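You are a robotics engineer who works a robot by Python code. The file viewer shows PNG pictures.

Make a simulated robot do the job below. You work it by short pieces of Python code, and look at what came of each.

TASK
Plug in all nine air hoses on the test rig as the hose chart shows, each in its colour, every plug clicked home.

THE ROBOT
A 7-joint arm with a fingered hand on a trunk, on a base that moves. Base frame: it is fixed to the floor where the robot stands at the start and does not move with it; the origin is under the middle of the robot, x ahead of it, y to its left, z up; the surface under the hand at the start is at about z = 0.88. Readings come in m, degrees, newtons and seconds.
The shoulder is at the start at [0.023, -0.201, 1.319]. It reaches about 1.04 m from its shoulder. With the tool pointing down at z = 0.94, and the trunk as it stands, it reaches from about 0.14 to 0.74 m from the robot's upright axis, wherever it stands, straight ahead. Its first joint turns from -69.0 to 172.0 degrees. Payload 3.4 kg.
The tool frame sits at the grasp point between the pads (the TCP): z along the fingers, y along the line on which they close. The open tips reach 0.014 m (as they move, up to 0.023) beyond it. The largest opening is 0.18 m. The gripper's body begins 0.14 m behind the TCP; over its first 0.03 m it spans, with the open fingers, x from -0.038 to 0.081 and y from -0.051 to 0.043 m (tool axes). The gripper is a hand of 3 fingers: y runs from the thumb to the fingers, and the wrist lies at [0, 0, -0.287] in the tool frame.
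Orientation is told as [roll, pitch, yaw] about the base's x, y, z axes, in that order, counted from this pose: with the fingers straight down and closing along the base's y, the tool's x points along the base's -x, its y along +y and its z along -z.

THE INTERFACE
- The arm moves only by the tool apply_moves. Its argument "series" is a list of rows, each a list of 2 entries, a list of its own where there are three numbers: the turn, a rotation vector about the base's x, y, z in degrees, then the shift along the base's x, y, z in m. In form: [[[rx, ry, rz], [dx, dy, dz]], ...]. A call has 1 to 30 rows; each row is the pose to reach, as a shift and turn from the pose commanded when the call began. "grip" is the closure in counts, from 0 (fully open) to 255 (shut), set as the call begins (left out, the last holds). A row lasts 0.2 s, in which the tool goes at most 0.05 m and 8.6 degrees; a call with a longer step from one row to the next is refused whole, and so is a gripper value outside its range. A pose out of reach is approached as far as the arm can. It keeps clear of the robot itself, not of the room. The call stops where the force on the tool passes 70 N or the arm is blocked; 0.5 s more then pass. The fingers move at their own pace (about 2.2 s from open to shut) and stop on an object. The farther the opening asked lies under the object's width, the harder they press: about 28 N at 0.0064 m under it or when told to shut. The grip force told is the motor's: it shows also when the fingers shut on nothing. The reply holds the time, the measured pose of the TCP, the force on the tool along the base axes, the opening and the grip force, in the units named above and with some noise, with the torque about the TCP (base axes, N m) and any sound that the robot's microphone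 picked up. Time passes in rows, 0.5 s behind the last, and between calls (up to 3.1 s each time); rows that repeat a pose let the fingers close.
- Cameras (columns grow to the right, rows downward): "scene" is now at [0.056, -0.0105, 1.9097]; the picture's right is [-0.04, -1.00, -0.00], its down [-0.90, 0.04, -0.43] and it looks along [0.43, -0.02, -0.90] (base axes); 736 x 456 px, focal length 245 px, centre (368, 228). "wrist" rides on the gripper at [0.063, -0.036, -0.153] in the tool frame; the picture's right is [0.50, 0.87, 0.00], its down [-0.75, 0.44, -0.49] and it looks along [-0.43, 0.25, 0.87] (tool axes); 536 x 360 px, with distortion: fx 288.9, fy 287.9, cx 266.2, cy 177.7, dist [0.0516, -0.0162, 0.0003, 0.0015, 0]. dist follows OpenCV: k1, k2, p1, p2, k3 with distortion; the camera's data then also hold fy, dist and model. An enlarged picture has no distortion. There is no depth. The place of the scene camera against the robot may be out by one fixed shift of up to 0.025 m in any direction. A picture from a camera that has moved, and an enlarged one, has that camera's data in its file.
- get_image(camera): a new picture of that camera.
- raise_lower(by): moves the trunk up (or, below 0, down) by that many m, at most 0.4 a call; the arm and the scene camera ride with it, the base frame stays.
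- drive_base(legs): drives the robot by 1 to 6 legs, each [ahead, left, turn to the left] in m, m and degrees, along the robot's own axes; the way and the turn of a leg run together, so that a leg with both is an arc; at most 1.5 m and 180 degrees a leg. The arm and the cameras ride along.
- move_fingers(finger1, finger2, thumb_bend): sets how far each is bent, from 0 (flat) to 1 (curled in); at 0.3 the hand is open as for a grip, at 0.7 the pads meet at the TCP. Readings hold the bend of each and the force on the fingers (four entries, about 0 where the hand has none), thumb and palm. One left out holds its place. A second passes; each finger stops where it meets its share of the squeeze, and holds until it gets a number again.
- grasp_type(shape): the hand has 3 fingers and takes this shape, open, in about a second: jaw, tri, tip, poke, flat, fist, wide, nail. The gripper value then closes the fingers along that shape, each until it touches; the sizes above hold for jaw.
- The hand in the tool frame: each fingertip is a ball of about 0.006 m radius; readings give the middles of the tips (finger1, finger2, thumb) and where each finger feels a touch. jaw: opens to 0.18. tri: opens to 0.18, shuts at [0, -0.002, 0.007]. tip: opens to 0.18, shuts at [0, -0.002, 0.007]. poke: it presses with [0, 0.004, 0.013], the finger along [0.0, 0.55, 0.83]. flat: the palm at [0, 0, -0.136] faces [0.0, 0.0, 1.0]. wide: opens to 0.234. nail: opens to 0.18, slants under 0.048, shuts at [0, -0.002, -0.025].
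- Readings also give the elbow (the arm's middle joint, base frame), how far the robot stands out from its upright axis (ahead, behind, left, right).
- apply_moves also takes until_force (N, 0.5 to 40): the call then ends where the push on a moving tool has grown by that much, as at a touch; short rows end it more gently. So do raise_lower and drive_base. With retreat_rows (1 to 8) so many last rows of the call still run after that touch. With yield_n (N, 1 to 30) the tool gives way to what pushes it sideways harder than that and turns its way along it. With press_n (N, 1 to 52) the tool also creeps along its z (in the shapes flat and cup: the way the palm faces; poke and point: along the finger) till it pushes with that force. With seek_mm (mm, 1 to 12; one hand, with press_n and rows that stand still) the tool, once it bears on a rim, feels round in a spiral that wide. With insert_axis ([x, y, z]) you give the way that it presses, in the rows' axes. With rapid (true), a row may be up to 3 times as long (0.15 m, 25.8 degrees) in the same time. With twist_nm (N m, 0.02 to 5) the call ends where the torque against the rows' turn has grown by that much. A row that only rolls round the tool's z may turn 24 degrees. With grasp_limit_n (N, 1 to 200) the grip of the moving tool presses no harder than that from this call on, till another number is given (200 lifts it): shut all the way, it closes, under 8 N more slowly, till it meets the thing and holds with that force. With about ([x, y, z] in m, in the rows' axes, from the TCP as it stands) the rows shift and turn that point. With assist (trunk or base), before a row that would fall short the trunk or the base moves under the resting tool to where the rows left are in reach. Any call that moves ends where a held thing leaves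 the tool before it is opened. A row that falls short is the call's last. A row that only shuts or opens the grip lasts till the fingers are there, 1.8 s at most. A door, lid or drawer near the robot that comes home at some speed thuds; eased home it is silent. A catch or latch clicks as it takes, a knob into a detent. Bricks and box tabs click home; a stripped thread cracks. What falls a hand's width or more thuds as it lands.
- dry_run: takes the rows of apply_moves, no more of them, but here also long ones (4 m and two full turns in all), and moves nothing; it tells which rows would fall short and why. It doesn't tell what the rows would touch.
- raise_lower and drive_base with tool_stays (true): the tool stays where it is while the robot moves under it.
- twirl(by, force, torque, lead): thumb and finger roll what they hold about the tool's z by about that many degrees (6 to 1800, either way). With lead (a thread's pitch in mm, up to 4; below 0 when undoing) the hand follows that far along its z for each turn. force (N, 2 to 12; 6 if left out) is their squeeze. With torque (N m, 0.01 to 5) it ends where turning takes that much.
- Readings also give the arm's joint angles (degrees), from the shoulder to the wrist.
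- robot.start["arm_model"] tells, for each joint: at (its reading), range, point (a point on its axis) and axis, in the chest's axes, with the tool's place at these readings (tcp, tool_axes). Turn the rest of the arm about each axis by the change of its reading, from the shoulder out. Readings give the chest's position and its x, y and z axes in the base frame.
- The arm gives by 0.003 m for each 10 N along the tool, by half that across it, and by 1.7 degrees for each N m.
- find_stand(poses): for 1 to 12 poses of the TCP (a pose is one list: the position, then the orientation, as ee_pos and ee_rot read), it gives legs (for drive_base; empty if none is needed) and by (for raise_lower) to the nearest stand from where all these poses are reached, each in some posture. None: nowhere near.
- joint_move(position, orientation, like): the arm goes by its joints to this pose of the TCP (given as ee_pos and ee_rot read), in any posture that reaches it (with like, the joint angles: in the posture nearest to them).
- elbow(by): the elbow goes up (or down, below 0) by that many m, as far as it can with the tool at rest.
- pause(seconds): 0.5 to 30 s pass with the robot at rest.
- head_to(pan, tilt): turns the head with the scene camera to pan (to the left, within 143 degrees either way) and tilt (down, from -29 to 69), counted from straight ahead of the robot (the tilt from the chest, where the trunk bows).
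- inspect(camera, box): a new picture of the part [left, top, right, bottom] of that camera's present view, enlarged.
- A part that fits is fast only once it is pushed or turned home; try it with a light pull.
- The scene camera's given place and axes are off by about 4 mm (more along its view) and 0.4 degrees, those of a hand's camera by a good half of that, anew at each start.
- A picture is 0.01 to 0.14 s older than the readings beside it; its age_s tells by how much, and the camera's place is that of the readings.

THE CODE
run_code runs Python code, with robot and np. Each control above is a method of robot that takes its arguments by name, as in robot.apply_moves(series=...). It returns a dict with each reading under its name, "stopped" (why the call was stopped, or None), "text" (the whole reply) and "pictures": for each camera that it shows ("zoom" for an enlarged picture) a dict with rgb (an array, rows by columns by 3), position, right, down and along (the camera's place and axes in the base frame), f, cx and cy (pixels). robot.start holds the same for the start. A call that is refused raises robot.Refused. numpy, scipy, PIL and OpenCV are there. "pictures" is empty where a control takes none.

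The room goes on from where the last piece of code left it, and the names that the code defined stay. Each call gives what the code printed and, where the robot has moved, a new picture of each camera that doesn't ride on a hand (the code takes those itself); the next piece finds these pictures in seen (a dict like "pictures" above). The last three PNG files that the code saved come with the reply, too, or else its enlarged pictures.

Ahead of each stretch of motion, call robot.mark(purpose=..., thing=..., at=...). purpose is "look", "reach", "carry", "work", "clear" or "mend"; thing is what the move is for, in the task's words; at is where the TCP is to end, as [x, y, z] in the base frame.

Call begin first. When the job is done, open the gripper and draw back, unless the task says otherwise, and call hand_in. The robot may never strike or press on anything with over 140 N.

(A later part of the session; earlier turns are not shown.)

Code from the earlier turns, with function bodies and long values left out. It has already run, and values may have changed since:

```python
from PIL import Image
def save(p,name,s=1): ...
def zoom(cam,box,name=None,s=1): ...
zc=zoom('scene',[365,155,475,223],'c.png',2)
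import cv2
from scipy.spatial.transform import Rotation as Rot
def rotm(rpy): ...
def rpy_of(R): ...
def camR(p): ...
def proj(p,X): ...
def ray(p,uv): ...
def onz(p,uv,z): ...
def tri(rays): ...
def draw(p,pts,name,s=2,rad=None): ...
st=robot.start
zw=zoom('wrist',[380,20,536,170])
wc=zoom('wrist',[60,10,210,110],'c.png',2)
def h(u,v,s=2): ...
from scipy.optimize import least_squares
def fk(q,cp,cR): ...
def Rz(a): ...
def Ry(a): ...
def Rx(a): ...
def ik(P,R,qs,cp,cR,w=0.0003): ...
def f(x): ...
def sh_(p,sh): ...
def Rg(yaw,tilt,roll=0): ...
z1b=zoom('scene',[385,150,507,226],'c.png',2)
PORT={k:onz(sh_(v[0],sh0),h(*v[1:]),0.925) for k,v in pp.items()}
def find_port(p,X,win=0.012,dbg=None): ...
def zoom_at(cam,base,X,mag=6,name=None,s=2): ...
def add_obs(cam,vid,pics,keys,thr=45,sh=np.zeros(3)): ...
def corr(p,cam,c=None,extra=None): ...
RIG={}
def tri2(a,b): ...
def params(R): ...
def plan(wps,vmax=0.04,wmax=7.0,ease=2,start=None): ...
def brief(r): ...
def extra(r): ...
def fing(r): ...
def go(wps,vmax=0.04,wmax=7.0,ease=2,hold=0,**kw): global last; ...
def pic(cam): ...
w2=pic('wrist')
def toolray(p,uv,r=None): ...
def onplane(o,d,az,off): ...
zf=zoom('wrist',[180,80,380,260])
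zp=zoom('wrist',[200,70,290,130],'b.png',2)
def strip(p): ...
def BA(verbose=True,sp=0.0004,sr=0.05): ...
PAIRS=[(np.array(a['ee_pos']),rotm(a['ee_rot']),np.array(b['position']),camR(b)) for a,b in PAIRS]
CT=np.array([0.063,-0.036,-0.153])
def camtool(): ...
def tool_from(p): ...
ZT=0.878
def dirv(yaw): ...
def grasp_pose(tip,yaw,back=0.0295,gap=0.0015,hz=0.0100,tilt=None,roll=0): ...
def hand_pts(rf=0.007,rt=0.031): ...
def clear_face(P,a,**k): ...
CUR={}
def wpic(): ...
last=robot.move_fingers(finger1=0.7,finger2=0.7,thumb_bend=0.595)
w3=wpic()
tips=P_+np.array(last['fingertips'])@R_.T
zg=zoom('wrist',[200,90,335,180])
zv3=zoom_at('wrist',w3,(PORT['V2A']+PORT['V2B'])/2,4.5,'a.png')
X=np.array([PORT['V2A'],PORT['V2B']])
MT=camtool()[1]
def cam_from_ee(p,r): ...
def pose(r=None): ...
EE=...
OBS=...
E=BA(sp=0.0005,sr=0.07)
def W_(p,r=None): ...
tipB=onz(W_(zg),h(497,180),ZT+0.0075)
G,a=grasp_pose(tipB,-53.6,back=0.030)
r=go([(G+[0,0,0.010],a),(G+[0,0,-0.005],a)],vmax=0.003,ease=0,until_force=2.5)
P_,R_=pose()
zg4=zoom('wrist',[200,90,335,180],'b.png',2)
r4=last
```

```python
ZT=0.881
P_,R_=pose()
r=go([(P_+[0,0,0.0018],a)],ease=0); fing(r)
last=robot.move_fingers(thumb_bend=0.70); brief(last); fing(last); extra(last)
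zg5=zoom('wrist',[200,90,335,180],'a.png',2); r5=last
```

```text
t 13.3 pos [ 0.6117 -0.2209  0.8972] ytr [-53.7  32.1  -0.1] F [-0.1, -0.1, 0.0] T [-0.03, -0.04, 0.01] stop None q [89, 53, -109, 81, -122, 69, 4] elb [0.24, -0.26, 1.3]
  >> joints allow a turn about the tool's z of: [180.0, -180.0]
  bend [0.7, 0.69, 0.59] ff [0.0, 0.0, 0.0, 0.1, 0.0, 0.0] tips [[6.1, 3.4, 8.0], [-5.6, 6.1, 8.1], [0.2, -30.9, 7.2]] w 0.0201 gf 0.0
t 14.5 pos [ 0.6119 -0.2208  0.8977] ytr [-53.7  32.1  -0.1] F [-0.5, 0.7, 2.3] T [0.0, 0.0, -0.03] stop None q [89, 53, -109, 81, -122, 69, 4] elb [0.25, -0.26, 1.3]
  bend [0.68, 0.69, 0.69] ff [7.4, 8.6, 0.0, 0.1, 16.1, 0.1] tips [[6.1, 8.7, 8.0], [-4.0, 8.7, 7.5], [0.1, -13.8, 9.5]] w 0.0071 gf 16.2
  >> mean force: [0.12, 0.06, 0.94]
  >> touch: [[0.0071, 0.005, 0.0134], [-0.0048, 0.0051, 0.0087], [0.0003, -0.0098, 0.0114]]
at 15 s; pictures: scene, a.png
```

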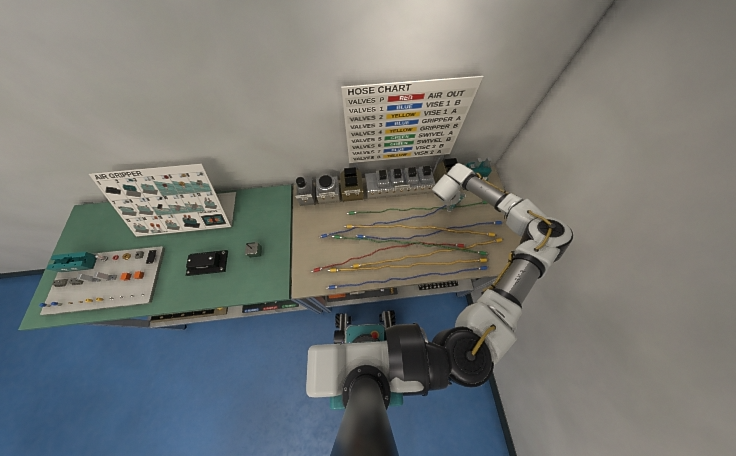

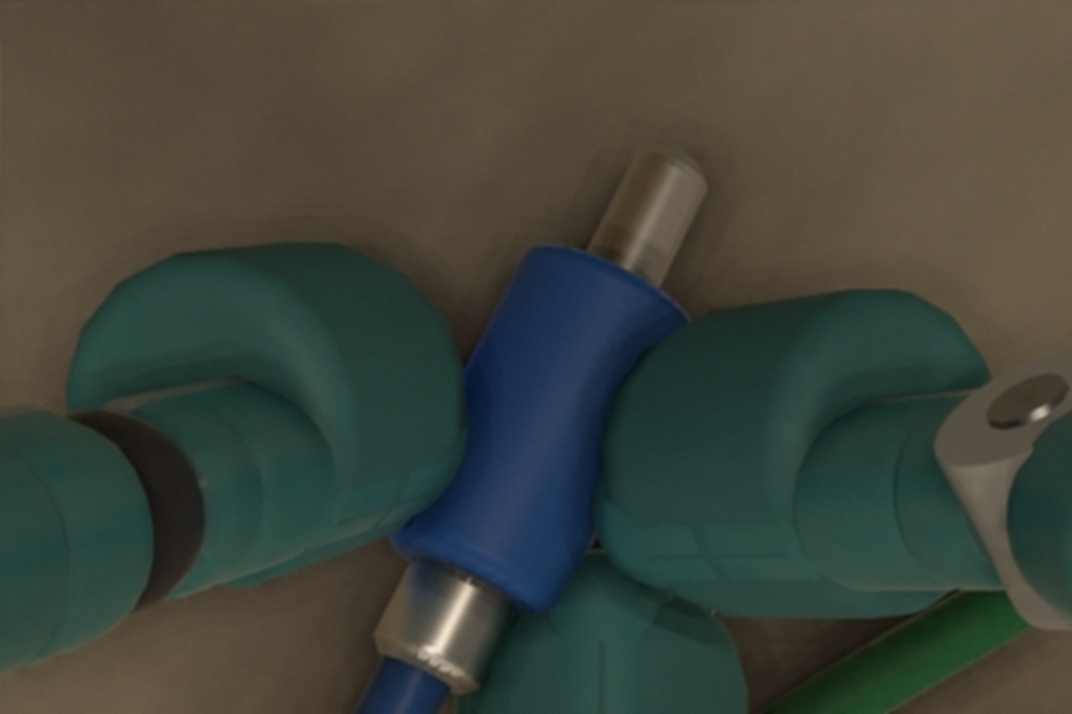

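```python
from scipy import ndimage as ndi
DIM=dict(Ln=0.012,Ls=0.026,Rs=0.0075,rr=0.0015,Rc=0.0047,Lc=0.008,Rn=0.003)
def cscore(rgb,col):
    c=rgb.astype(np.float32); r,g,b=c[...,0],c[...,1],c[...,2]; m=c.max(-1)+10
    return {'B':(b-np.maximum(r,g))/m-0.17,'G':(g-np.maximum(r,b))/m-0.29,'R':(r-np.maximum(g,b))/m-0.45,'Y':(np.minimum(r,g)-b)/m-0.47}[col]
def tealmask(rgb):
    c=cv2.GaussianBlur(rgb.astype(np.float32),(0,0),1); r,g,b=c[...,0],c[...,1],c[...,2]
    return (g>r*1.25+3)&(b>g*0.72)&(b<g*1.08)
def axis_of(yaw,pit): return np.array([np.cos(np.radians(yaw))*np.cos(np.radians(pit)),np.sin(np.radians(yaw))*np.cos(np.radians(pit)),np.sin(np.radians(pit))])
TH=np.linspace(0,2*np.pi,40,endpoint=False)
def hull(p,tip,d,prof):
    e1=np.cross(d,[0,0,1.]); e1/=np.linalg.norm(e1); e2=np.cross(d,e1); C=np.outer(np.cos(TH),e1)+np.outer(np.sin(TH),e2)
    uv=proj(p,np.vstack([tip-s*d+r*C for s,r in prof])); idx=cv2.convexHull(uv.astype(np.float32),returnPoints=False).ravel(); return uv[idx]
def sdf(poly,Q):
    a=poly; b=np.roll(poly,-1,0); e=b-a; L=np.linalg.norm(e,axis=1); ok=L>1e-4; a=a[ok]; n=np.c_[e[ok,1],-e[ok,0]]/L[ok,None]
    if ((poly.mean(0)-a)*n).sum(1).mean()>0: n=-n
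    return (Q@n.T-(a*n).sum(1)).max(1)
def profs(D):
    Ln,Ls,Rs,rr=D['Ln'],D['Ls'],D['Rs'],D['rr']; k=0.293*rr
    return ([(Ln,Rs-rr),(Ln+k,Rs-k),(Ln+rr,Rs),(Ln+Ls-rr,Rs),(Ln+Ls-k,Rs-k),(Ln+Ls,Rs-rr)],[(Ln+Ls,D['Rc']),(Ln+Ls+D['Lc'],D['Rc'])],[(0,D['Rn']-0.0008),(0.001,D['Rn']),(Ln,D['Rn'])])
def plug_res(p,tip,d,Q,D):
    ps,pc,pn=profs(D); s=sdf(hull(p,tip,d,ps),Q); sc=(tip-p['position'])@d
    if sc>D['Ln']+D['Ls']: s=np.maximum(s,-sdf(hull(p,tip,d,pc),Q))
    elif sc<D['Ln']: s=np.maximum(s,-sdf(hull(p,tip,d,pn),Q))
    return s
def edge_pts(p,col,tip,d,marg=0.004,useteal=True):
    sc=cv2.GaussianBlur(cscore(p['rgb'],col),(0,0),0.7); k=3
    m=cv2.resize(sc,None,fx=k,fy=k,interpolation=cv2.INTER_LINEAR)>0
    lab,n=ndi.label(m); H=hull(p,tip,d,profs(DIM)[0]); pm=np.zeros(m.shape,np.uint8); cv2.fillPoly(pm,[((H+.5)*k).astype(np.int32)],1)
    cnt=np.bincount(lab[pm>0],minlength=n+1); cnt[0]=0
    mm=ndi.binary_fill_holes(lab==cnt.argmax())
    cs,_=cv2.findContours(mm.astype(np.uint8),cv2.RETR_EXTERNAL,cv2.CHAIN_APPROX_NONE); Q=(np.vstack([c[:,0] for c in cs])+0.5)/k-0.5
    px=p['f']/((tip-p['position'])@p['along']); Q=Q[::max(1,int(px*0.0003*k))]
    Hh,Wd=sc.shape; ok=(Q[:,0]>2)&(Q[:,1]>2)&(Q[:,0]<Wd-3)&(Q[:,1]<Hh-3)&(sdf(H,Q)<marg*px)
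    if useteal:
        tm=ndi.binary_opening(tealmask(p['rgb']),iterations=3); dt=ndi.distance_transform_edt(~tm) if tm.any() else np.full(sc.shape,99.)
        ok&=dt[np.clip(Q[:,1].round().astype(int),0,Hh-1),np.clip(Q[:,0].round().astype(int),0,Wd-1)]>6
    return Q[ok],px
def show_plug(p,tip,d,Q,name,s=2):
    im=cv2.resize(p['rgb'],None,fx=s,fy=s,interpolation=cv2.INTER_CUBIC); im=np.clip(im.astype(float)*1.4,0,255).astype(np.uint8)
    for q_ in Q: cv2.circle(im,tuple(((q_+.5)*s-.5).round().astype(int).tolist()),1,(255,255,255),-1)
    for pr in profs(DIM): cv2.polylines(im,[(((hull(p,tip,d,pr)+.5)*s-.5)*8).round().astype(np.int32)],True,(255,0,255),1,cv2.LINE_AA,3)
    Image.fromarray(im).save(name); return im
# calibrate the plug's sizes on three views of the plug lying flat
r3=dict(ee_pos=[0.6131,-0.2221,0.9153],ee_rot=PAIRS[3][1] is not None and rpy_of(PAIRS[3][1]).tolist())
V=[W_(zp,EE[2]),W_(zg,r3),W_(zg4,r4)]; t0=np.array([0.6422,-0.2418,0.8885]); d0=axis_of(-53.6,0)
QS=[edge_pts(p,'B',t0,d0)[0] for p in V]
def f(x):
    D=dict(DIM,Ls=x[0]/1e3,rr=x[1]/1e3,Rc=x[2]/1e3,Rs=x[3]/1e3); out=[]
    for i,p in enumerate(V): out.append(plug_res(p,np.r_[x[5+3*i:7+3*i]/1e3,x[4]/1e3],axis_of(x[7+3*i],0),QS[i],D))
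    return np.concatenate(out)
s=least_squares(f,np.r_[26,1.5,4.7,7.5,888.5,[642.2,-241.8,-53.6]*3],loss='soft_l1',f_scale=0.7,diff_step=None); print(s.x.round(2),np.median(np.abs(s.fun)))
DIM.update(Ls=s.x[0]/1e3,rr=s.x[1]/1e3,Rc=s.x[2]/1e3,Rs=s.x[3]/1e3)
for i,nm in ((1,'a.png'),(2,'b.png')): show_plug(V[i],np.r_[s.x[5+3*i:7+3*i],s.x[4]]/1e3,axis_of(s.x[7+3*i],0),QS[i],nm)
```

```text
[  25.47    1.21    4.42    7.1   891.19  643.05 -241.85  -54.15  642.78
 -240.95  -53.95  642.55 -240.67  -53.8 ] 0.43559242036747037
at 15 s; pictures: a.png, b.png
```

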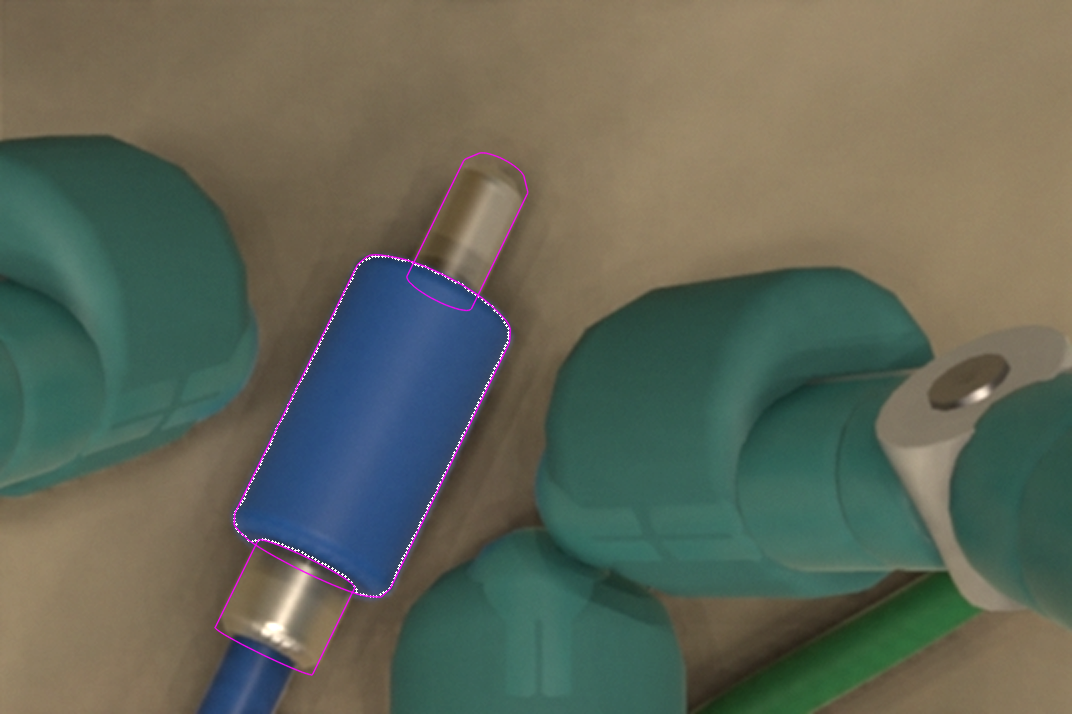

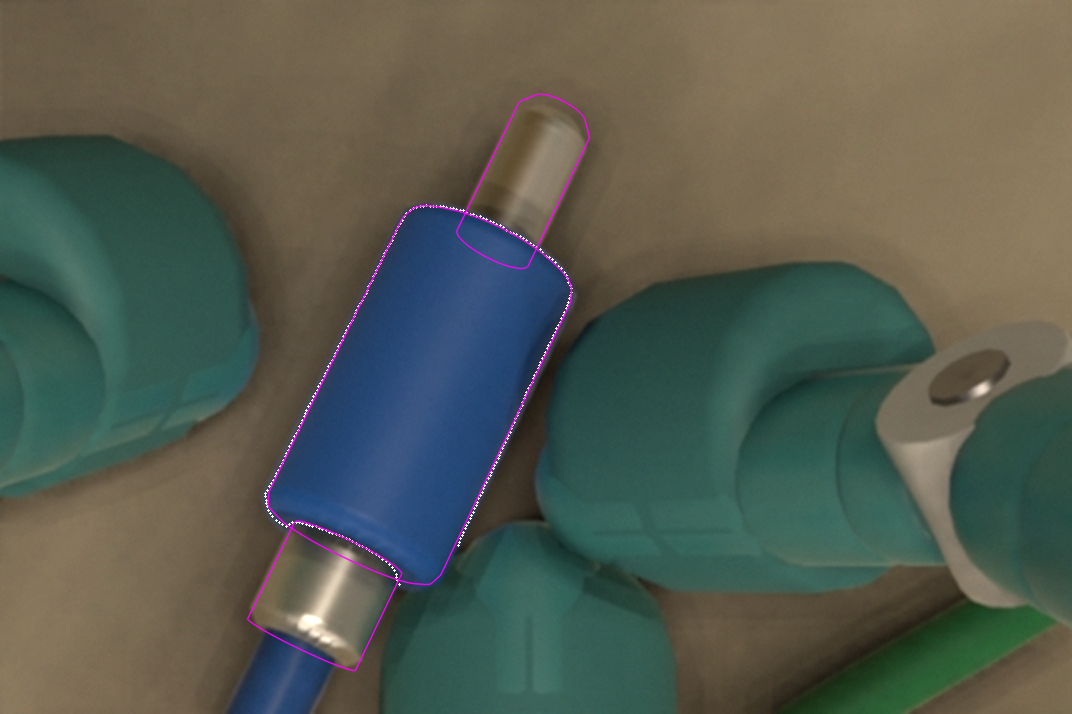

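```python
LIN={'B':np.array([-0.6,-0.4,1.]),'G':np.array([-0.7,1,-0.3]),'R':np.array([1,-0.8,-0.2]),'Y':np.array([0.5,0.5,-1.])}
def refine(p,col,Q,tip,d):
    img=cv2.GaussianBlur(p['rgb'].astype(np.float32)@LIN[col].astype(np.float32),(0,0),0.6)
    f0=plug_res(p,tip,d,Q,DIM); N=np.c_[plug_res(p,tip,d,Q+[.3,0],DIM)-f0,plug_res(p,tip,d,Q+[0,.3],DIM)-f0]; N/=np.linalg.norm(N,axis=1)[:,None]+1e-9
    ts=np.linspace(-4,4,33); X=Q[:,None,:]+ts[None,:,None]*N[:,None,:]
    v=ndi.map_coordinates(img,[X[...,1],X[...,0]],order=1,mode='nearest'); g=np.maximum(-np.diff(v,axis=1),0); tm=(ts[1:]+ts[:-1])/2
    g=np.maximum(g-0.5*g.max(1,keepdims=True),0); t=(g*tm).sum(1)/(g.sum(1)+1e-9)
    return Q+N*t[:,None]
X3=s.x; QS=[refine(p,'B',QS[i],np.r_[X3[5+3*i:7+3*i],X3[4]]/1e3,axis_of(X3[7+3*i],0)) for i,p in enumerate(V)]
s=least_squares(f,X3,loss='soft_l1',f_scale=0.5); print(s.x.round(2),np.median(np.abs(s.fun)))
def f2(x): y=x.copy(); y[4]=888.3; return f(y)
s=least_squares(f2,s.x,loss='soft_l1',f_scale=0.5); print(s.x.round(2),np.median(np.abs(s.fun)))
DIM.update(Ls=s.x[0]/1e3,rr=s.x[1]/1e3,Rc=s.x[2]/1e3,Rs=s.x[3]/1e3,Ln=0.011)
def fit_plug(p,col,tip,yaw,pit=0,zs=0.001,ps=8,name=None,back=0.029,marg=0.005,useteal=True):
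    """prior: height of the point `back` behind the tip (sd zs), pitch (sd ps)"""
    zg_=(np.array(tip)-back*axis_of(yaw,pit))[2]; x=np.r_[np.array(tip)*1e3,yaw,pit]; pit0=pit
    for it in range(3):
        Q,px=edge_pts(p,col,x[:3]/1e3,axis_of(*x[3:]),marg=marg*(2 if it==0 else 1 if it==1 else 0.4),useteal=useteal)
        if it>0: Q=refine(p,col,Q,x[:3]/1e3,axis_of(*x[3:]))
        wq=np.sqrt(40/max(len(Q),40))
        def g(x):
            d=axis_of(*x[3:]); r_=plug_res(p,x[:3]/1e3,d,Q,DIM)/0.5; c=3 if it==0 else 1.2
            r_=np.sign(r_)*c*np.sqrt(np.log1p((r_/c)**2))
            return np.r_[r_*wq,((x[:3]/1e3-back*d)[2]-zg_)/zs,(x[4]-pit0)/(ps if it else 0.5)]
        s=least_squares(g,x,x_scale=[1,1,1,2,2]); x=s.x
    sd=np.sqrt(np.diag(np.linalg.pinv(s.jac.T@s.jac))); err=np.median(np.abs(plug_res(p,x[:3]/1e3,axis_of(*x[3:]),Q,DIM)))
    print('plug tip',(x[:3]/1e3).round(4),'yaw,pitch',x[3:].round(1),'sd',sd.round(1),'n',len(Q),'err',round(err,2))
    if name: show_plug(p,x[:3]/1e3,axis_of(*x[3:]),Q,name)
    return x[:3]/1e3,x[3],x[4]
for p in V: fit_plug(p,'B',[0.642,-0.241,0.8883],-54,zs=0.003)
res=fit_plug(W_(zg5,r5),'B',[0.637,-0.245,0.8883],-54,zs=0.001,name='a.png')
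P_,R_=pose(); print('tool',R_.T@(res[0]-P_),R_.T@axis_of(*res[1:]))
```

```text
[  25.61    1.06    4.37    7.34  889.39  643.16 -242.25  -54.14  642.77
 -241.41  -53.98  642.6  -241.24  -53.89] 0.29085601156907614
[  25.78    1.07    4.39    7.38  889.83  643.24 -242.54  -54.16  642.82
 -241.72  -53.98  642.65 -241.59  -53.91] 0.27384023052194095
plug tip [ 0.6425 -0.2415  0.8884] yaw,pitch [-54.4  -1.7] sd [0.1 0.1 0.6 0.2 1.2] n 178 err 0.08
plug tip [ 0.6421 -0.2412  0.8863] yaw,pitch [-54.2  -2.1] sd [0.1 0.1 0.3 0.2 0.7] n 252 err 0.15
plug tip [ 0.6419 -0.2403  0.8887] yaw,pitch [-54.1  -2.4] sd [0.1 0.1 0.2 0.2 0.7] n 263 err 0.2
plug tip [ 0.6346 -0.2475  0.889 ] yaw,pitch [-54.6   0.9] sd [0.1 0.1 0.2 0.3 0.6] n 121 err 0.22
tool [ 0.02500076 -0.00242525  0.02596742] [0.85524014 0.01585808 0.51798921]
at 15 s; pictures: a.png
```

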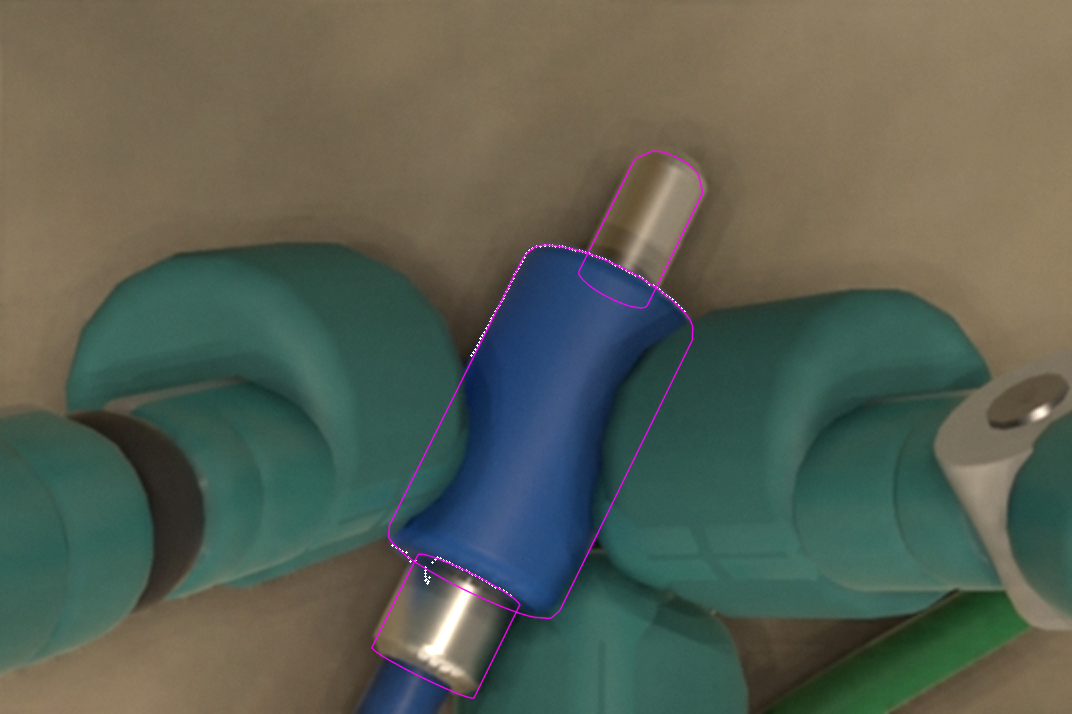

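```python
HOLD=dict(t=R_.T@(res[0]-P_),d=R_.T@axis_of(*res[1:]),col='B')
RIG['yaw']=3.7; ZP=0.9255
def port(k): X=PORT[k].copy(); X[2]=ZP; return X
def pre_pose(k,dist,a):
    n=dirv(RIG['yaw']); return port(k)-n*dist-Rg(*a)@HOLD['t'],a
def held(name='a.png',zs=0.001):
    P_,R_=pose(); d=R_@HOLD['d']; z=zoom('wrist',[200,84,344,180]); CUR['z']=W_(z)
    t,y,pt=fit_plug(CUR['z'],HOLD['col'],P_+R_@HOLD['t'],np.degrees(np.arctan2(d[1],d[0])),np.degrees(np.arcsin(d[2])),zs=zs,name=name)
    HOLD['t']=R_.T@(t-P_); HOLD['d']=R_.T@axis_of(y,pt); print('  in hand',(HOLD['t']*1e3).round(1)); return t,y,pt
Pp,ap=pre_pose('V2B',0.012,(4.5,32,0)); print(Pp); clear_face(Pp+dirv(3.7)*0.023,ap,rf=0.009,rt=0.014)
robot.mark(purpose='carry',thing='blue hose plug to VISE 2 B',at=(Pp+dirv(3.7)*0.023).round(3).tolist())
r=go([(P_+[0.002,0,0.022],(-47,32,0)),(Pp+[-0.012,0,0.002],(-5,32,0)),(Pp,ap)],vmax=0.02); fing(r)
held()
w5=pic('wrist'); save(w5,'b.png',2)
sc=pic('scene'); zz=zoom_at('scene',sc,port('V2B'),6,'c.png')
```

```text
[ 0.63215155 -0.23770411  0.93427324]
f1tip [ 0.666 -0.24   0.932] clear 8.0
f1dip [ 0.667 -0.254  0.978] clear 6.3
f1pip [ 0.656 -0.263  1.025] clear 16.3
f2tip [ 0.653 -0.241  0.924] clear 21.2
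f2dip [ 0.613 -0.258  0.944] clear 60.7
f2pip [ 0.577 -0.27   0.975] clear 96.3
thtip [ 0.658 -0.222  0.928] clear 14.8
thdip [ 0.636 -0.197  0.961] clear 34.3
thpip [ 0.61  -0.184  1.   ] clear 57.4
cam [ 0.621 -0.203  1.103] clear 31.7
t 17.1 pos [ 0.6187 -0.232   0.9331] ytr [-19.3  31.6  -0.1] F [0.1, -0.8, -0.1] T [0.0, -0.01, -0.01] stop stopped in row 9: the held thing left the tool; the commanded pose is now the measured one q [92, 66, -108, 86, -114, 51, -39] elb [0.17, -0.31, 1.31]
  >> joints allow a turn about the tool's z of: [210.0, -140.0]
  >> stopped in row 9: the held thing left the tool; the commanded pose is now the measured one
  bend [0.7, 0.7, 0.69] ff [0.1, 0.1, 0.1, 0.0, 0.0, 0.0] tips [[6.6, 2.9, 7.1], [-6.4, 3.4, 7.1], [0.2, -6.9, 6.7]] w 0.0 gf 0.1
numpy/_core/fromnumeric.py:3860: RuntimeWarning: Mean of empty slice.
  return _methods._mean(a, axis=axis, dtype=dtype,
numpy/_core/_methods.py:144: RuntimeWarning: invalid value encountered in scalar divide
  ret = ret.dtype.type(ret / rcount)
plug tip [ 0.6524 -0.2412  0.9241] yaw,pitch [-20.2   0.4] sd [0.  0.  4.2 0.  8. ] n 0 err nan
  in hand [25.  -2.4 26. ]
at 17 s; pictures: scene, a.png, b.png, c.png
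```

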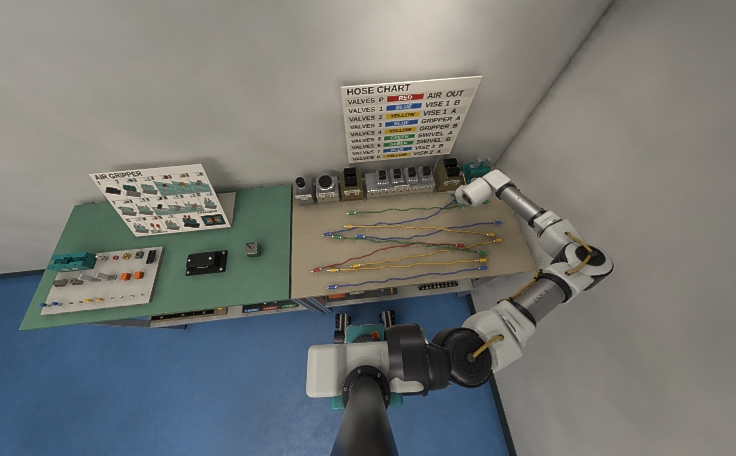

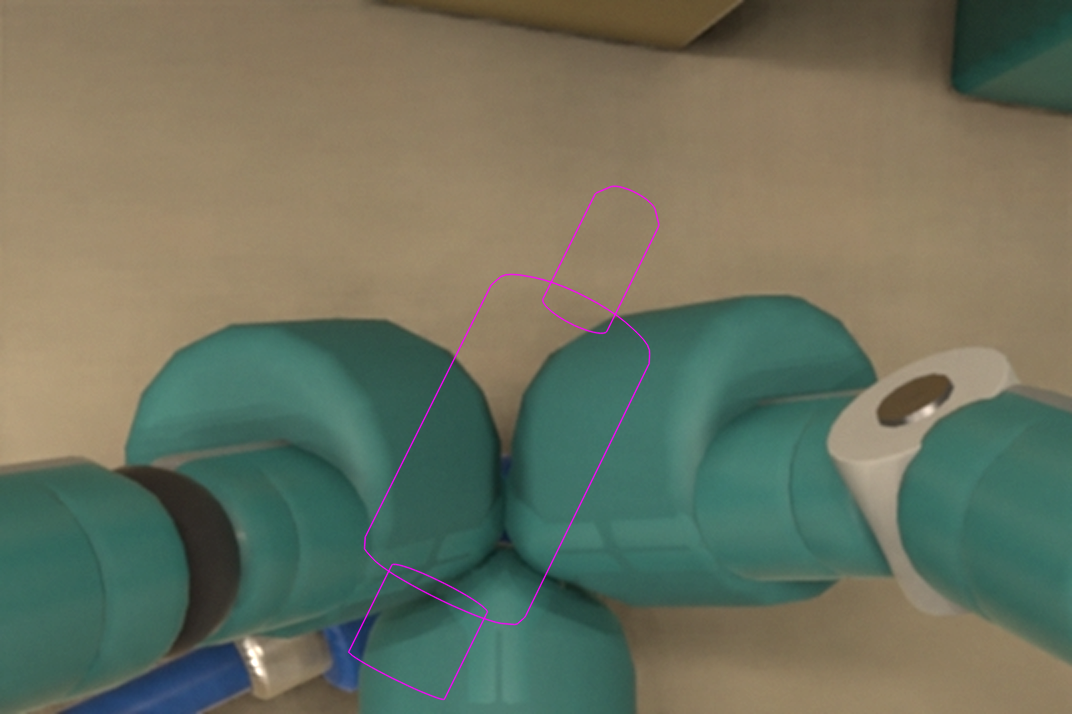

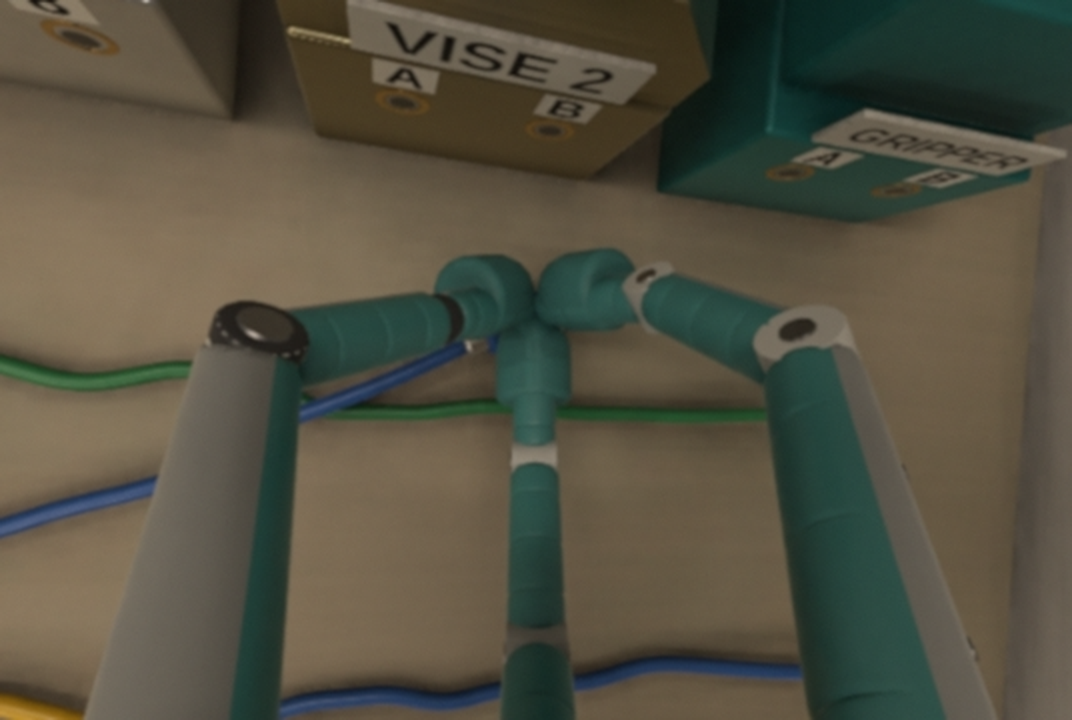

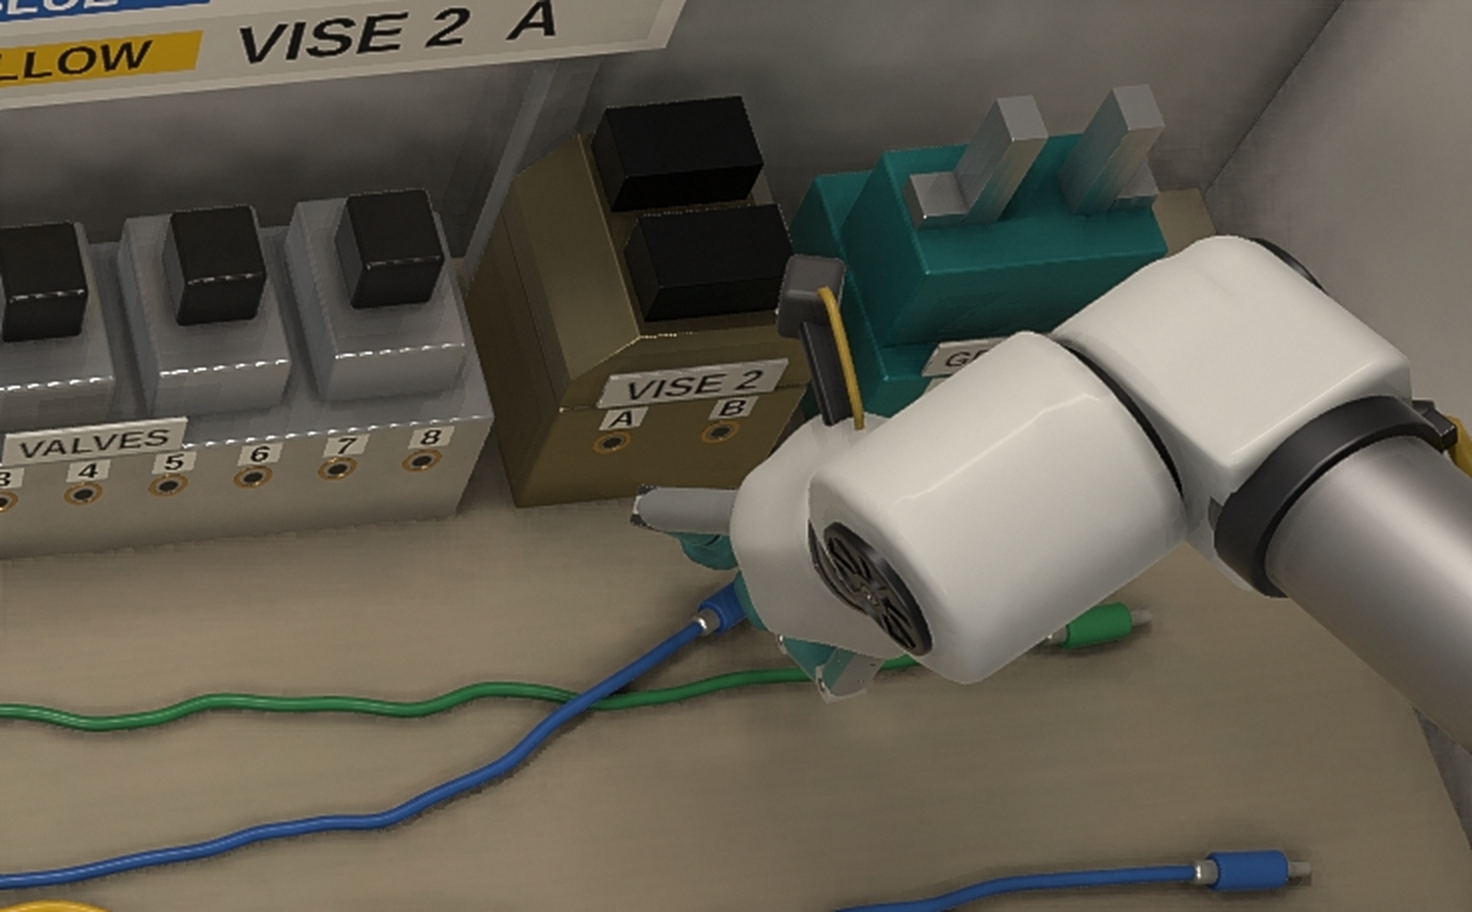

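```python
r6=last
def ports_here(base,keys,vid,mag=5,thr=25,add=True):
    out={}
    for k in keys:
        uv=proj(W_(base),PORT[k])[0]
        if not(12<uv[0]<524 and 8<uv[1]<352): continue
        z=zoom_at('wrist',W_(base),PORT[k],mag); o=find_port(W_(z),PORT[k],win=0.011); out[k]=(z,o)
        if o is None: continue
        pr=proj(W_(z),PORT[k])[0]; dep=(PORT[k]-z['position'])@z['along']; dv=(o[0]-pr)*dep/z['f']*1000
        print(k,round(o[1]),dv.round(1))
        if add and o[1]>thr and np.linalg.norm(dv)<3.5: OBS.append((k,'wrist',vid,strip(cam_from_ee(z,last)),o[0]))
    return out
o=ports_here(w5,['8','V2A','V2B','GA','GB'],6)
E=BA(sp=0.0005,sr=0.07); print({k:(v*[1e3,1e3,1e3,1,1,1]).round(2).tolist() for k,v in E.items()})
zc1=zoom('wrist',[140,40,320,100],'a.png',2)
ims=[]
for im,c in((w2,[(308,191),(510,75),(562,47)]),(w3,[(249,238),(521,99),(586,65)]),(w5,[(318,135),(594,178),(660,192)])):
    row=[cv2.resize(im['rgb'][v//2-15:v//2+15,u//2-15:u//2+15],None,fx=10,fy=10,interpolation=cv2.INTER_CUBIC) for u,v in c]; ims.append(np.hstack(row))
Image.fromarray(np.clip(np.vstack(ims)*1.8,0,255).astype(np.uint8)).save('b.png')
```

```text
8 69 [-0.2 -3.1]
V2A 66 [-0.3 -1.4]
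V2B 59 [-0.2 -0.4]
GA 46 [10.2 -3.2]
GB 40 [0.5 2.5]
x0,yaw,z [0.6638 3.2089 0.9254] sd [0.0009 0.1654 0.0022 0.0028] rms 0.73 max 3.6
wrist [-0.0026 -0.0012 -0.0014 -0.1856 -0.1846 -0.127 ] scene [-0.0022 -0.0013 -0.0071  0.048  -0.2474 -0.5445]
s [ 0.4409  0.3574  0.3133  0.242   0.1978  0.1255  0.0914  0.0572  0.0231
 -0.011  -0.0451 -0.0791 -0.1133 -0.1474 -0.2243 -0.2682 -0.3546 -0.399 ]
{('scene', 0): [0.01, -0.05, -0.15, 0.03, -0.02, -0.01], ('scene', 1): [-0.01, 0.05, 0.14, -0.03, 0.01, -0.01], ('wrist', 0): [-0.0, -0.16, 0.04, 0.03, 0.05, -0.18], ('wrist', 1): [-0.02, 0.2, -0.19, 0.04, 0.02, -0.28], ('wrist', 2): [0.01, 0.23, -0.26, 0.06, 0.06, -0.09], ('wrist', 3): [0.43, -0.24, 0.61, -0.02, 0.01, -0.06], ('wrist', 6): [-0.42, -0.04, -0.19, -0.13, -0.14, 0.6]}
at 17 s; pictures: a.png, b.png
```

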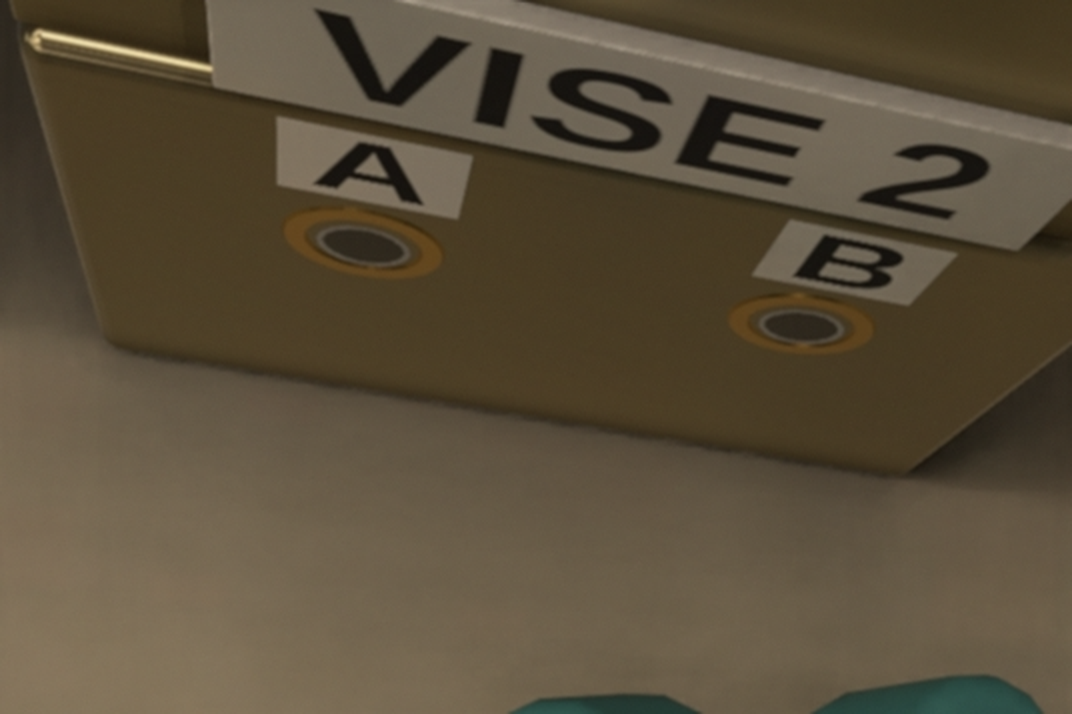

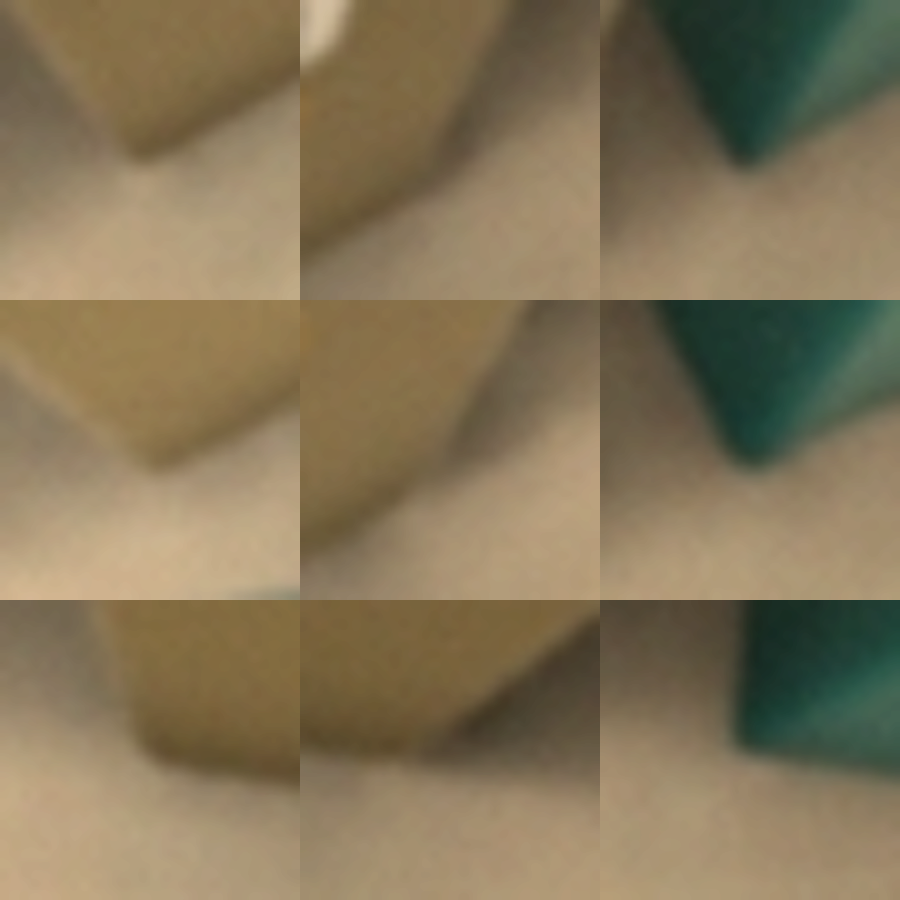

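```python
OBS=[o_ for o_ in OBS if o_[2]!=6]; E=BA(sp=0.0005,sr=0.07)
def tool_from(p): R=camR(p).T@MT; return np.array(p['position'])-R@CT,R
for p in (w5,pic('wrist')): Pc,Rc=tool_from(p); print(Pc.round(4),params(Rc).round(2))
print(pose()[0],params(pose()[1]))
def cu(c,i,j,x,y): u,v=c; return (u//2-15+(x-300*j+.5)/10-.5, v//2-15+(y-300*i+.5)/10-.5)
A=[W_(w2,EE[2]),W_(w3,r3),corr(w5,'wrist')]
print('V2 left corner',tri([ray(A[0],cu((308,191),0,0,141,166)),ray(A[1],cu((249,238),1,0,157,474)),ray(A[2],cu((318,135),2,0,143,760)),ray(corr(zc,'scene'),h(364,611)),ray(corr(z1b,'scene'),h(637,512))]))
print('G left corner',tri([ray(A[0],cu((562,47),0,2,745,178)),ray(A[1],cu((586,65),1,2,750,480)),ray(A[2],cu((660,192),2,2,735,750)),ray(corr(zc,'scene'),h(716,577)),ray(corr(z1b,'scene'),h(947,481))]))
print('wrist only',tri([ray(A[0],cu((562,47),0,2,745,178)),ray(A[1],cu((586,65),1,2,750,480))]),tri([ray(A[0],cu((308,191),0,0,141,166)),ray(A[1],cu((249,238),1,0,157,474))]))
import importlib
print([ (m,importlib.util.find_spec(m) is not None) for m in ('skimage','matplotlib')])
```

```text
x0,yaw,z [0.6634 3.4945 0.9239] sd [0.001  0.1759 0.0025 0.0029] rms 0.29 max 1.2
wrist [-0.002  -0.0021 -0.0008 -0.2166 -0.0789 -0.1927] scene [-0.0023 -0.0034 -0.0086  0.0719 -0.2156 -0.3001]
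s [ 0.4366  0.3532  0.3091  0.2378  0.1937  0.1214  0.0873  0.0531  0.0191
 -0.015  -0.0491 -0.0831 -0.1171 -0.1513 -0.2286 -0.2727 -0.3588 -0.403 ]
[ 0.6196 -0.2318  0.9325] [-1.918e+01  3.154e+01 -3.000e-02]
[ 0.6196 -0.2318  0.9325] [-1.918e+01  3.154e+01 -3.000e-02]
[ 0.6187 -0.232   0.9331] [-19.25239863  31.60003895  -0.08517268]
V2 left corner (array([ 0.67584653, -0.16047783,  0.8803853 ]), [np.float64(0.0004141757560633032), np.float64(0.0010889969641665609), np.float64(0.0019958756123658744), np.float64(0.00033539356081171913), np.float64(0.0009258668799297738)])
G left corner (array([ 0.68277074, -0.28999819,  0.88129324]), [np.float64(0.0006253668489784862), np.float64(0.0006693734787267901), np.float64(0.0007850043650895864), np.float64(0.0003617381123178157), np.float64(0.001068126103386993)])
wrist only (array([ 0.68678831, -0.29795936,  0.86587121]), [np.float64(0.00020162060063620149), np.float64(0.00020162060063609708)]) (array([ 0.67452439, -0.1609056 ,  0.8838767 ]), [np.float64(0.0005947609036906654), np.float64(0.0005947609036905409)])
[('skimage', False), ('matplotlib', False)]
at 17 s; pictures: none, as the robot has not moved
```

```python
w6=pic('wrist'); print(w6['age_s'],w5['age_s'],np.abs(w6['rgb'].astype(int)-w5['rgb']).mean())
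o=ports_here(w6,['8','V2A','V2B','GA','GB'],6,add=False)
draw(W_(w6),[PORT[k] for k in ['8','V2A','V2B','GA','GB']],'a.png',2)
```

```text
0.106 0.106 9.110715519624101
8 74 [-0.2 -3.1]
V2A 64 [-0.4 -1.4]
V2B 60 [-0.2 -0.4]
GA 48 [10.2 -3.2]
GB 42 [0.5 2.5]
at 17 s; pictures: a.png
```

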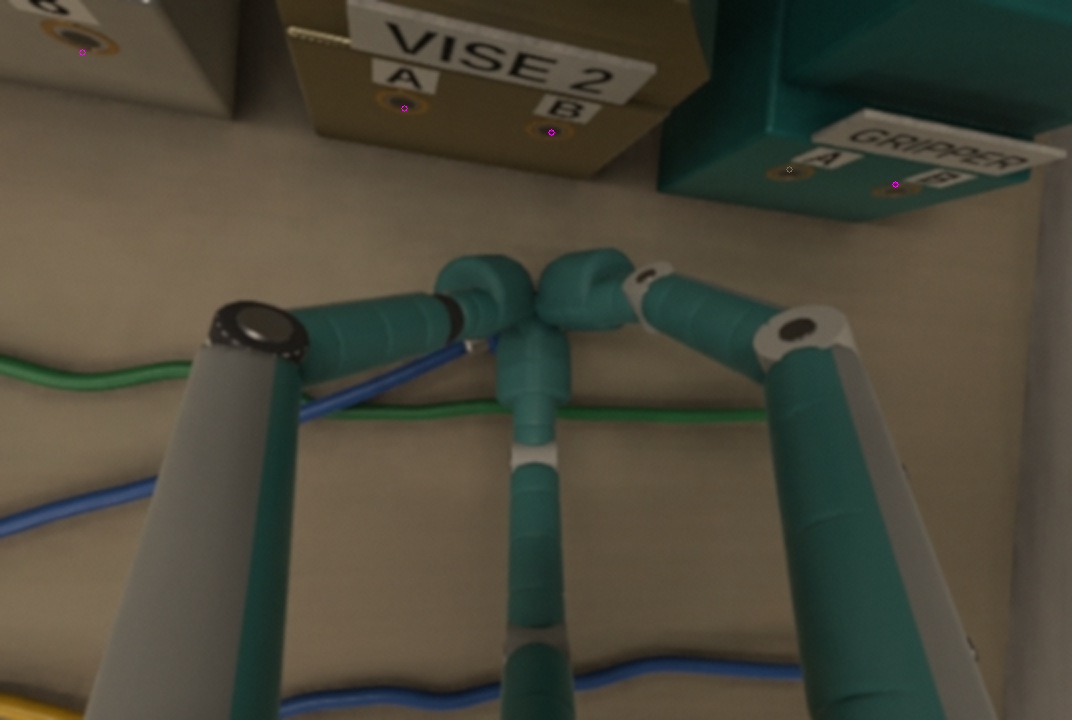

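```python
q=CUR['z']; zA=ZT+0.0073
cr=onz(q,h(247,668),zA); sr=onz(q,h(332,652),zA); q2=corr(zz,'scene'); cr2=onz(q2,h(700,626),zA); s2=onz(q2,h(722,607),zA)
print(cr,sr,np.degrees(np.arctan2(*(sr-cr)[1::-1])),cr2,np.degrees(np.arctan2(*(s2-cr2)[1::-1])))
print('dip loaded',onplane(*toolray(W_(zg4,r4),h(968,378),r4),30,0.007),'pip',onplane(*toolray(W_(w3,r3),h(793,331),r3),30,0.008))
yawB=-64; tipB=cr+0.045*dirv(yawB); TILT=30
G,a=grasp_pose(tipB,yawB,back=0.028,hz=0.0093,roll=-3); print(G,a,Rg(*a)@[0,-0.023,0]); clear_face(G,a)
```

```text
[ 0.60998101 -0.21897818  0.8883    ] [ 0.61250995 -0.22714178  0.8883    ] -72.7879411763974 [ 0.60975292 -0.22048711  0.8883    ] -51.810933301884816
dip loaded [ 0.0338 -0.0201] pip [ 0.051 -0.069]
[ 0.60584373 -0.23601619  0.89617069] (-64, 30, -3) [ 0.02064393  0.01006872 -0.00120373]
f1tip [ 0.606 -0.245  0.893] clear 66.6
f1dip [ 0.597 -0.253  0.939] clear 75.7
f1pip [ 0.587 -0.247  0.987] clear 83.8
f2tip [ 0.602 -0.236  0.887] clear 70.9
f2dip [ 0.572 -0.206  0.909] clear 97.6
f2pip [ 0.549 -0.176  0.941] clear 117.0
thtip [ 0.635 -0.226  0.888] clear 36.9
thdip [ 0.647 -0.199  0.92 ] clear 21.9
thpip [ 0.647 -0.173  0.96 ] clear 18.8
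cam [ 0.635 -0.193  1.064] clear 16.4
at 17 s; pictures: none, as the robot has not moved
```

```python
for nm,pic_,r_,uv,az,off in [('open dip',W_(zw,st),st,(685,281),30,0.007),('open pip',W_(zw,st),st,(893,589),30,0.008),
   ('0.64 dip',W_(zf,EE[2]),EE[2],(797,189),30,0.007),('0.64 pip',W_(w2,EE[2]),EE[2],(852,317),30,0.008),
   ('0.7 dip',W_(zg,r3),r3,(968,380),30,0.007),('loaded dip',W_(zg5,r5),r5,(1027,400),30,0.007-0.0035)]:
    print(nm,[onplane(*toolray(pic_,h(*uv),r_),az,o_).tolist() for o_ in (off-0.001,off,off+0.001)])
# scene view of finger 1 at the start (zoom c of the first look)
for nm,uv in [('dip',(245,670)),('pip',(292,497))]:
    o_,d_=toolray(corr(zc,'scene'),h(*uv),st); print(nm,o_.round(3),d_.round(3),onplane(o_,d_,30,0))
o1=ray(corr(zc,'scene'),h(273,683)); o2=ray(W_(zw,st),h(685,281)); X,e=tri([o1,o2]); P_,R_=pose(st); X=R_.T@(X-P_); print('dip disc',X@[.866,.5,0],X@[-.5,.866,0],X[2],e)
o1=ray(corr(zc,'scene'),h(328,500)); o2=ray(W_(zw,st),h(893,589)); X,e=tri([o1,o2]); X=R_.T@(X-P_); print('pip disc',X@[.866,.5,0],X@[-.5,.866,0],X[2],e)
# thumb and finger 2 seen from the side in the last scene zoom
save(zz,'a.png',2)
```

```text
open dip [[0.0926, -0.0299], [0.0916, -0.0319], [0.0907, -0.034]]
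open pip [[0.0761, -0.0796], [0.0754, -0.0808], [0.0747, -0.082]]
0.64 dip [[0.0457, -0.0202], [0.0455, -0.0224], [0.0453, -0.0246]]
0.64 pip [[0.0592, -0.0707], [0.0588, -0.0721], [0.0584, -0.0735]]
0.7 dip [[0.0337, -0.0181], [0.0338, -0.0204], [0.0338, -0.0226]]
loaded dip [[0.0364, -0.0172], [0.0364, -0.0194], [0.0363, -0.0215]]
dip [ 0.456  0.111 -0.662] [-0.504 -0.088  0.859] [ 0.0905 -0.0188]
pip [ 0.456  0.111 -0.662] [-0.547 -0.103  0.831] [ 0.0729 -0.0656]
dip disc 0.09424312417599814 -0.006680486522476157 -0.026772221986521696 [np.float64(0.002045471851481164), np.float64(0.0020454718514811812)]
pip disc 0.07702655684091723 -0.008264788119960887 -0.07842673313503387 [np.float64(0.0018801326651461591), np.float64(0.0018801326651460952)]
at 17 s; pictures: a.png
```

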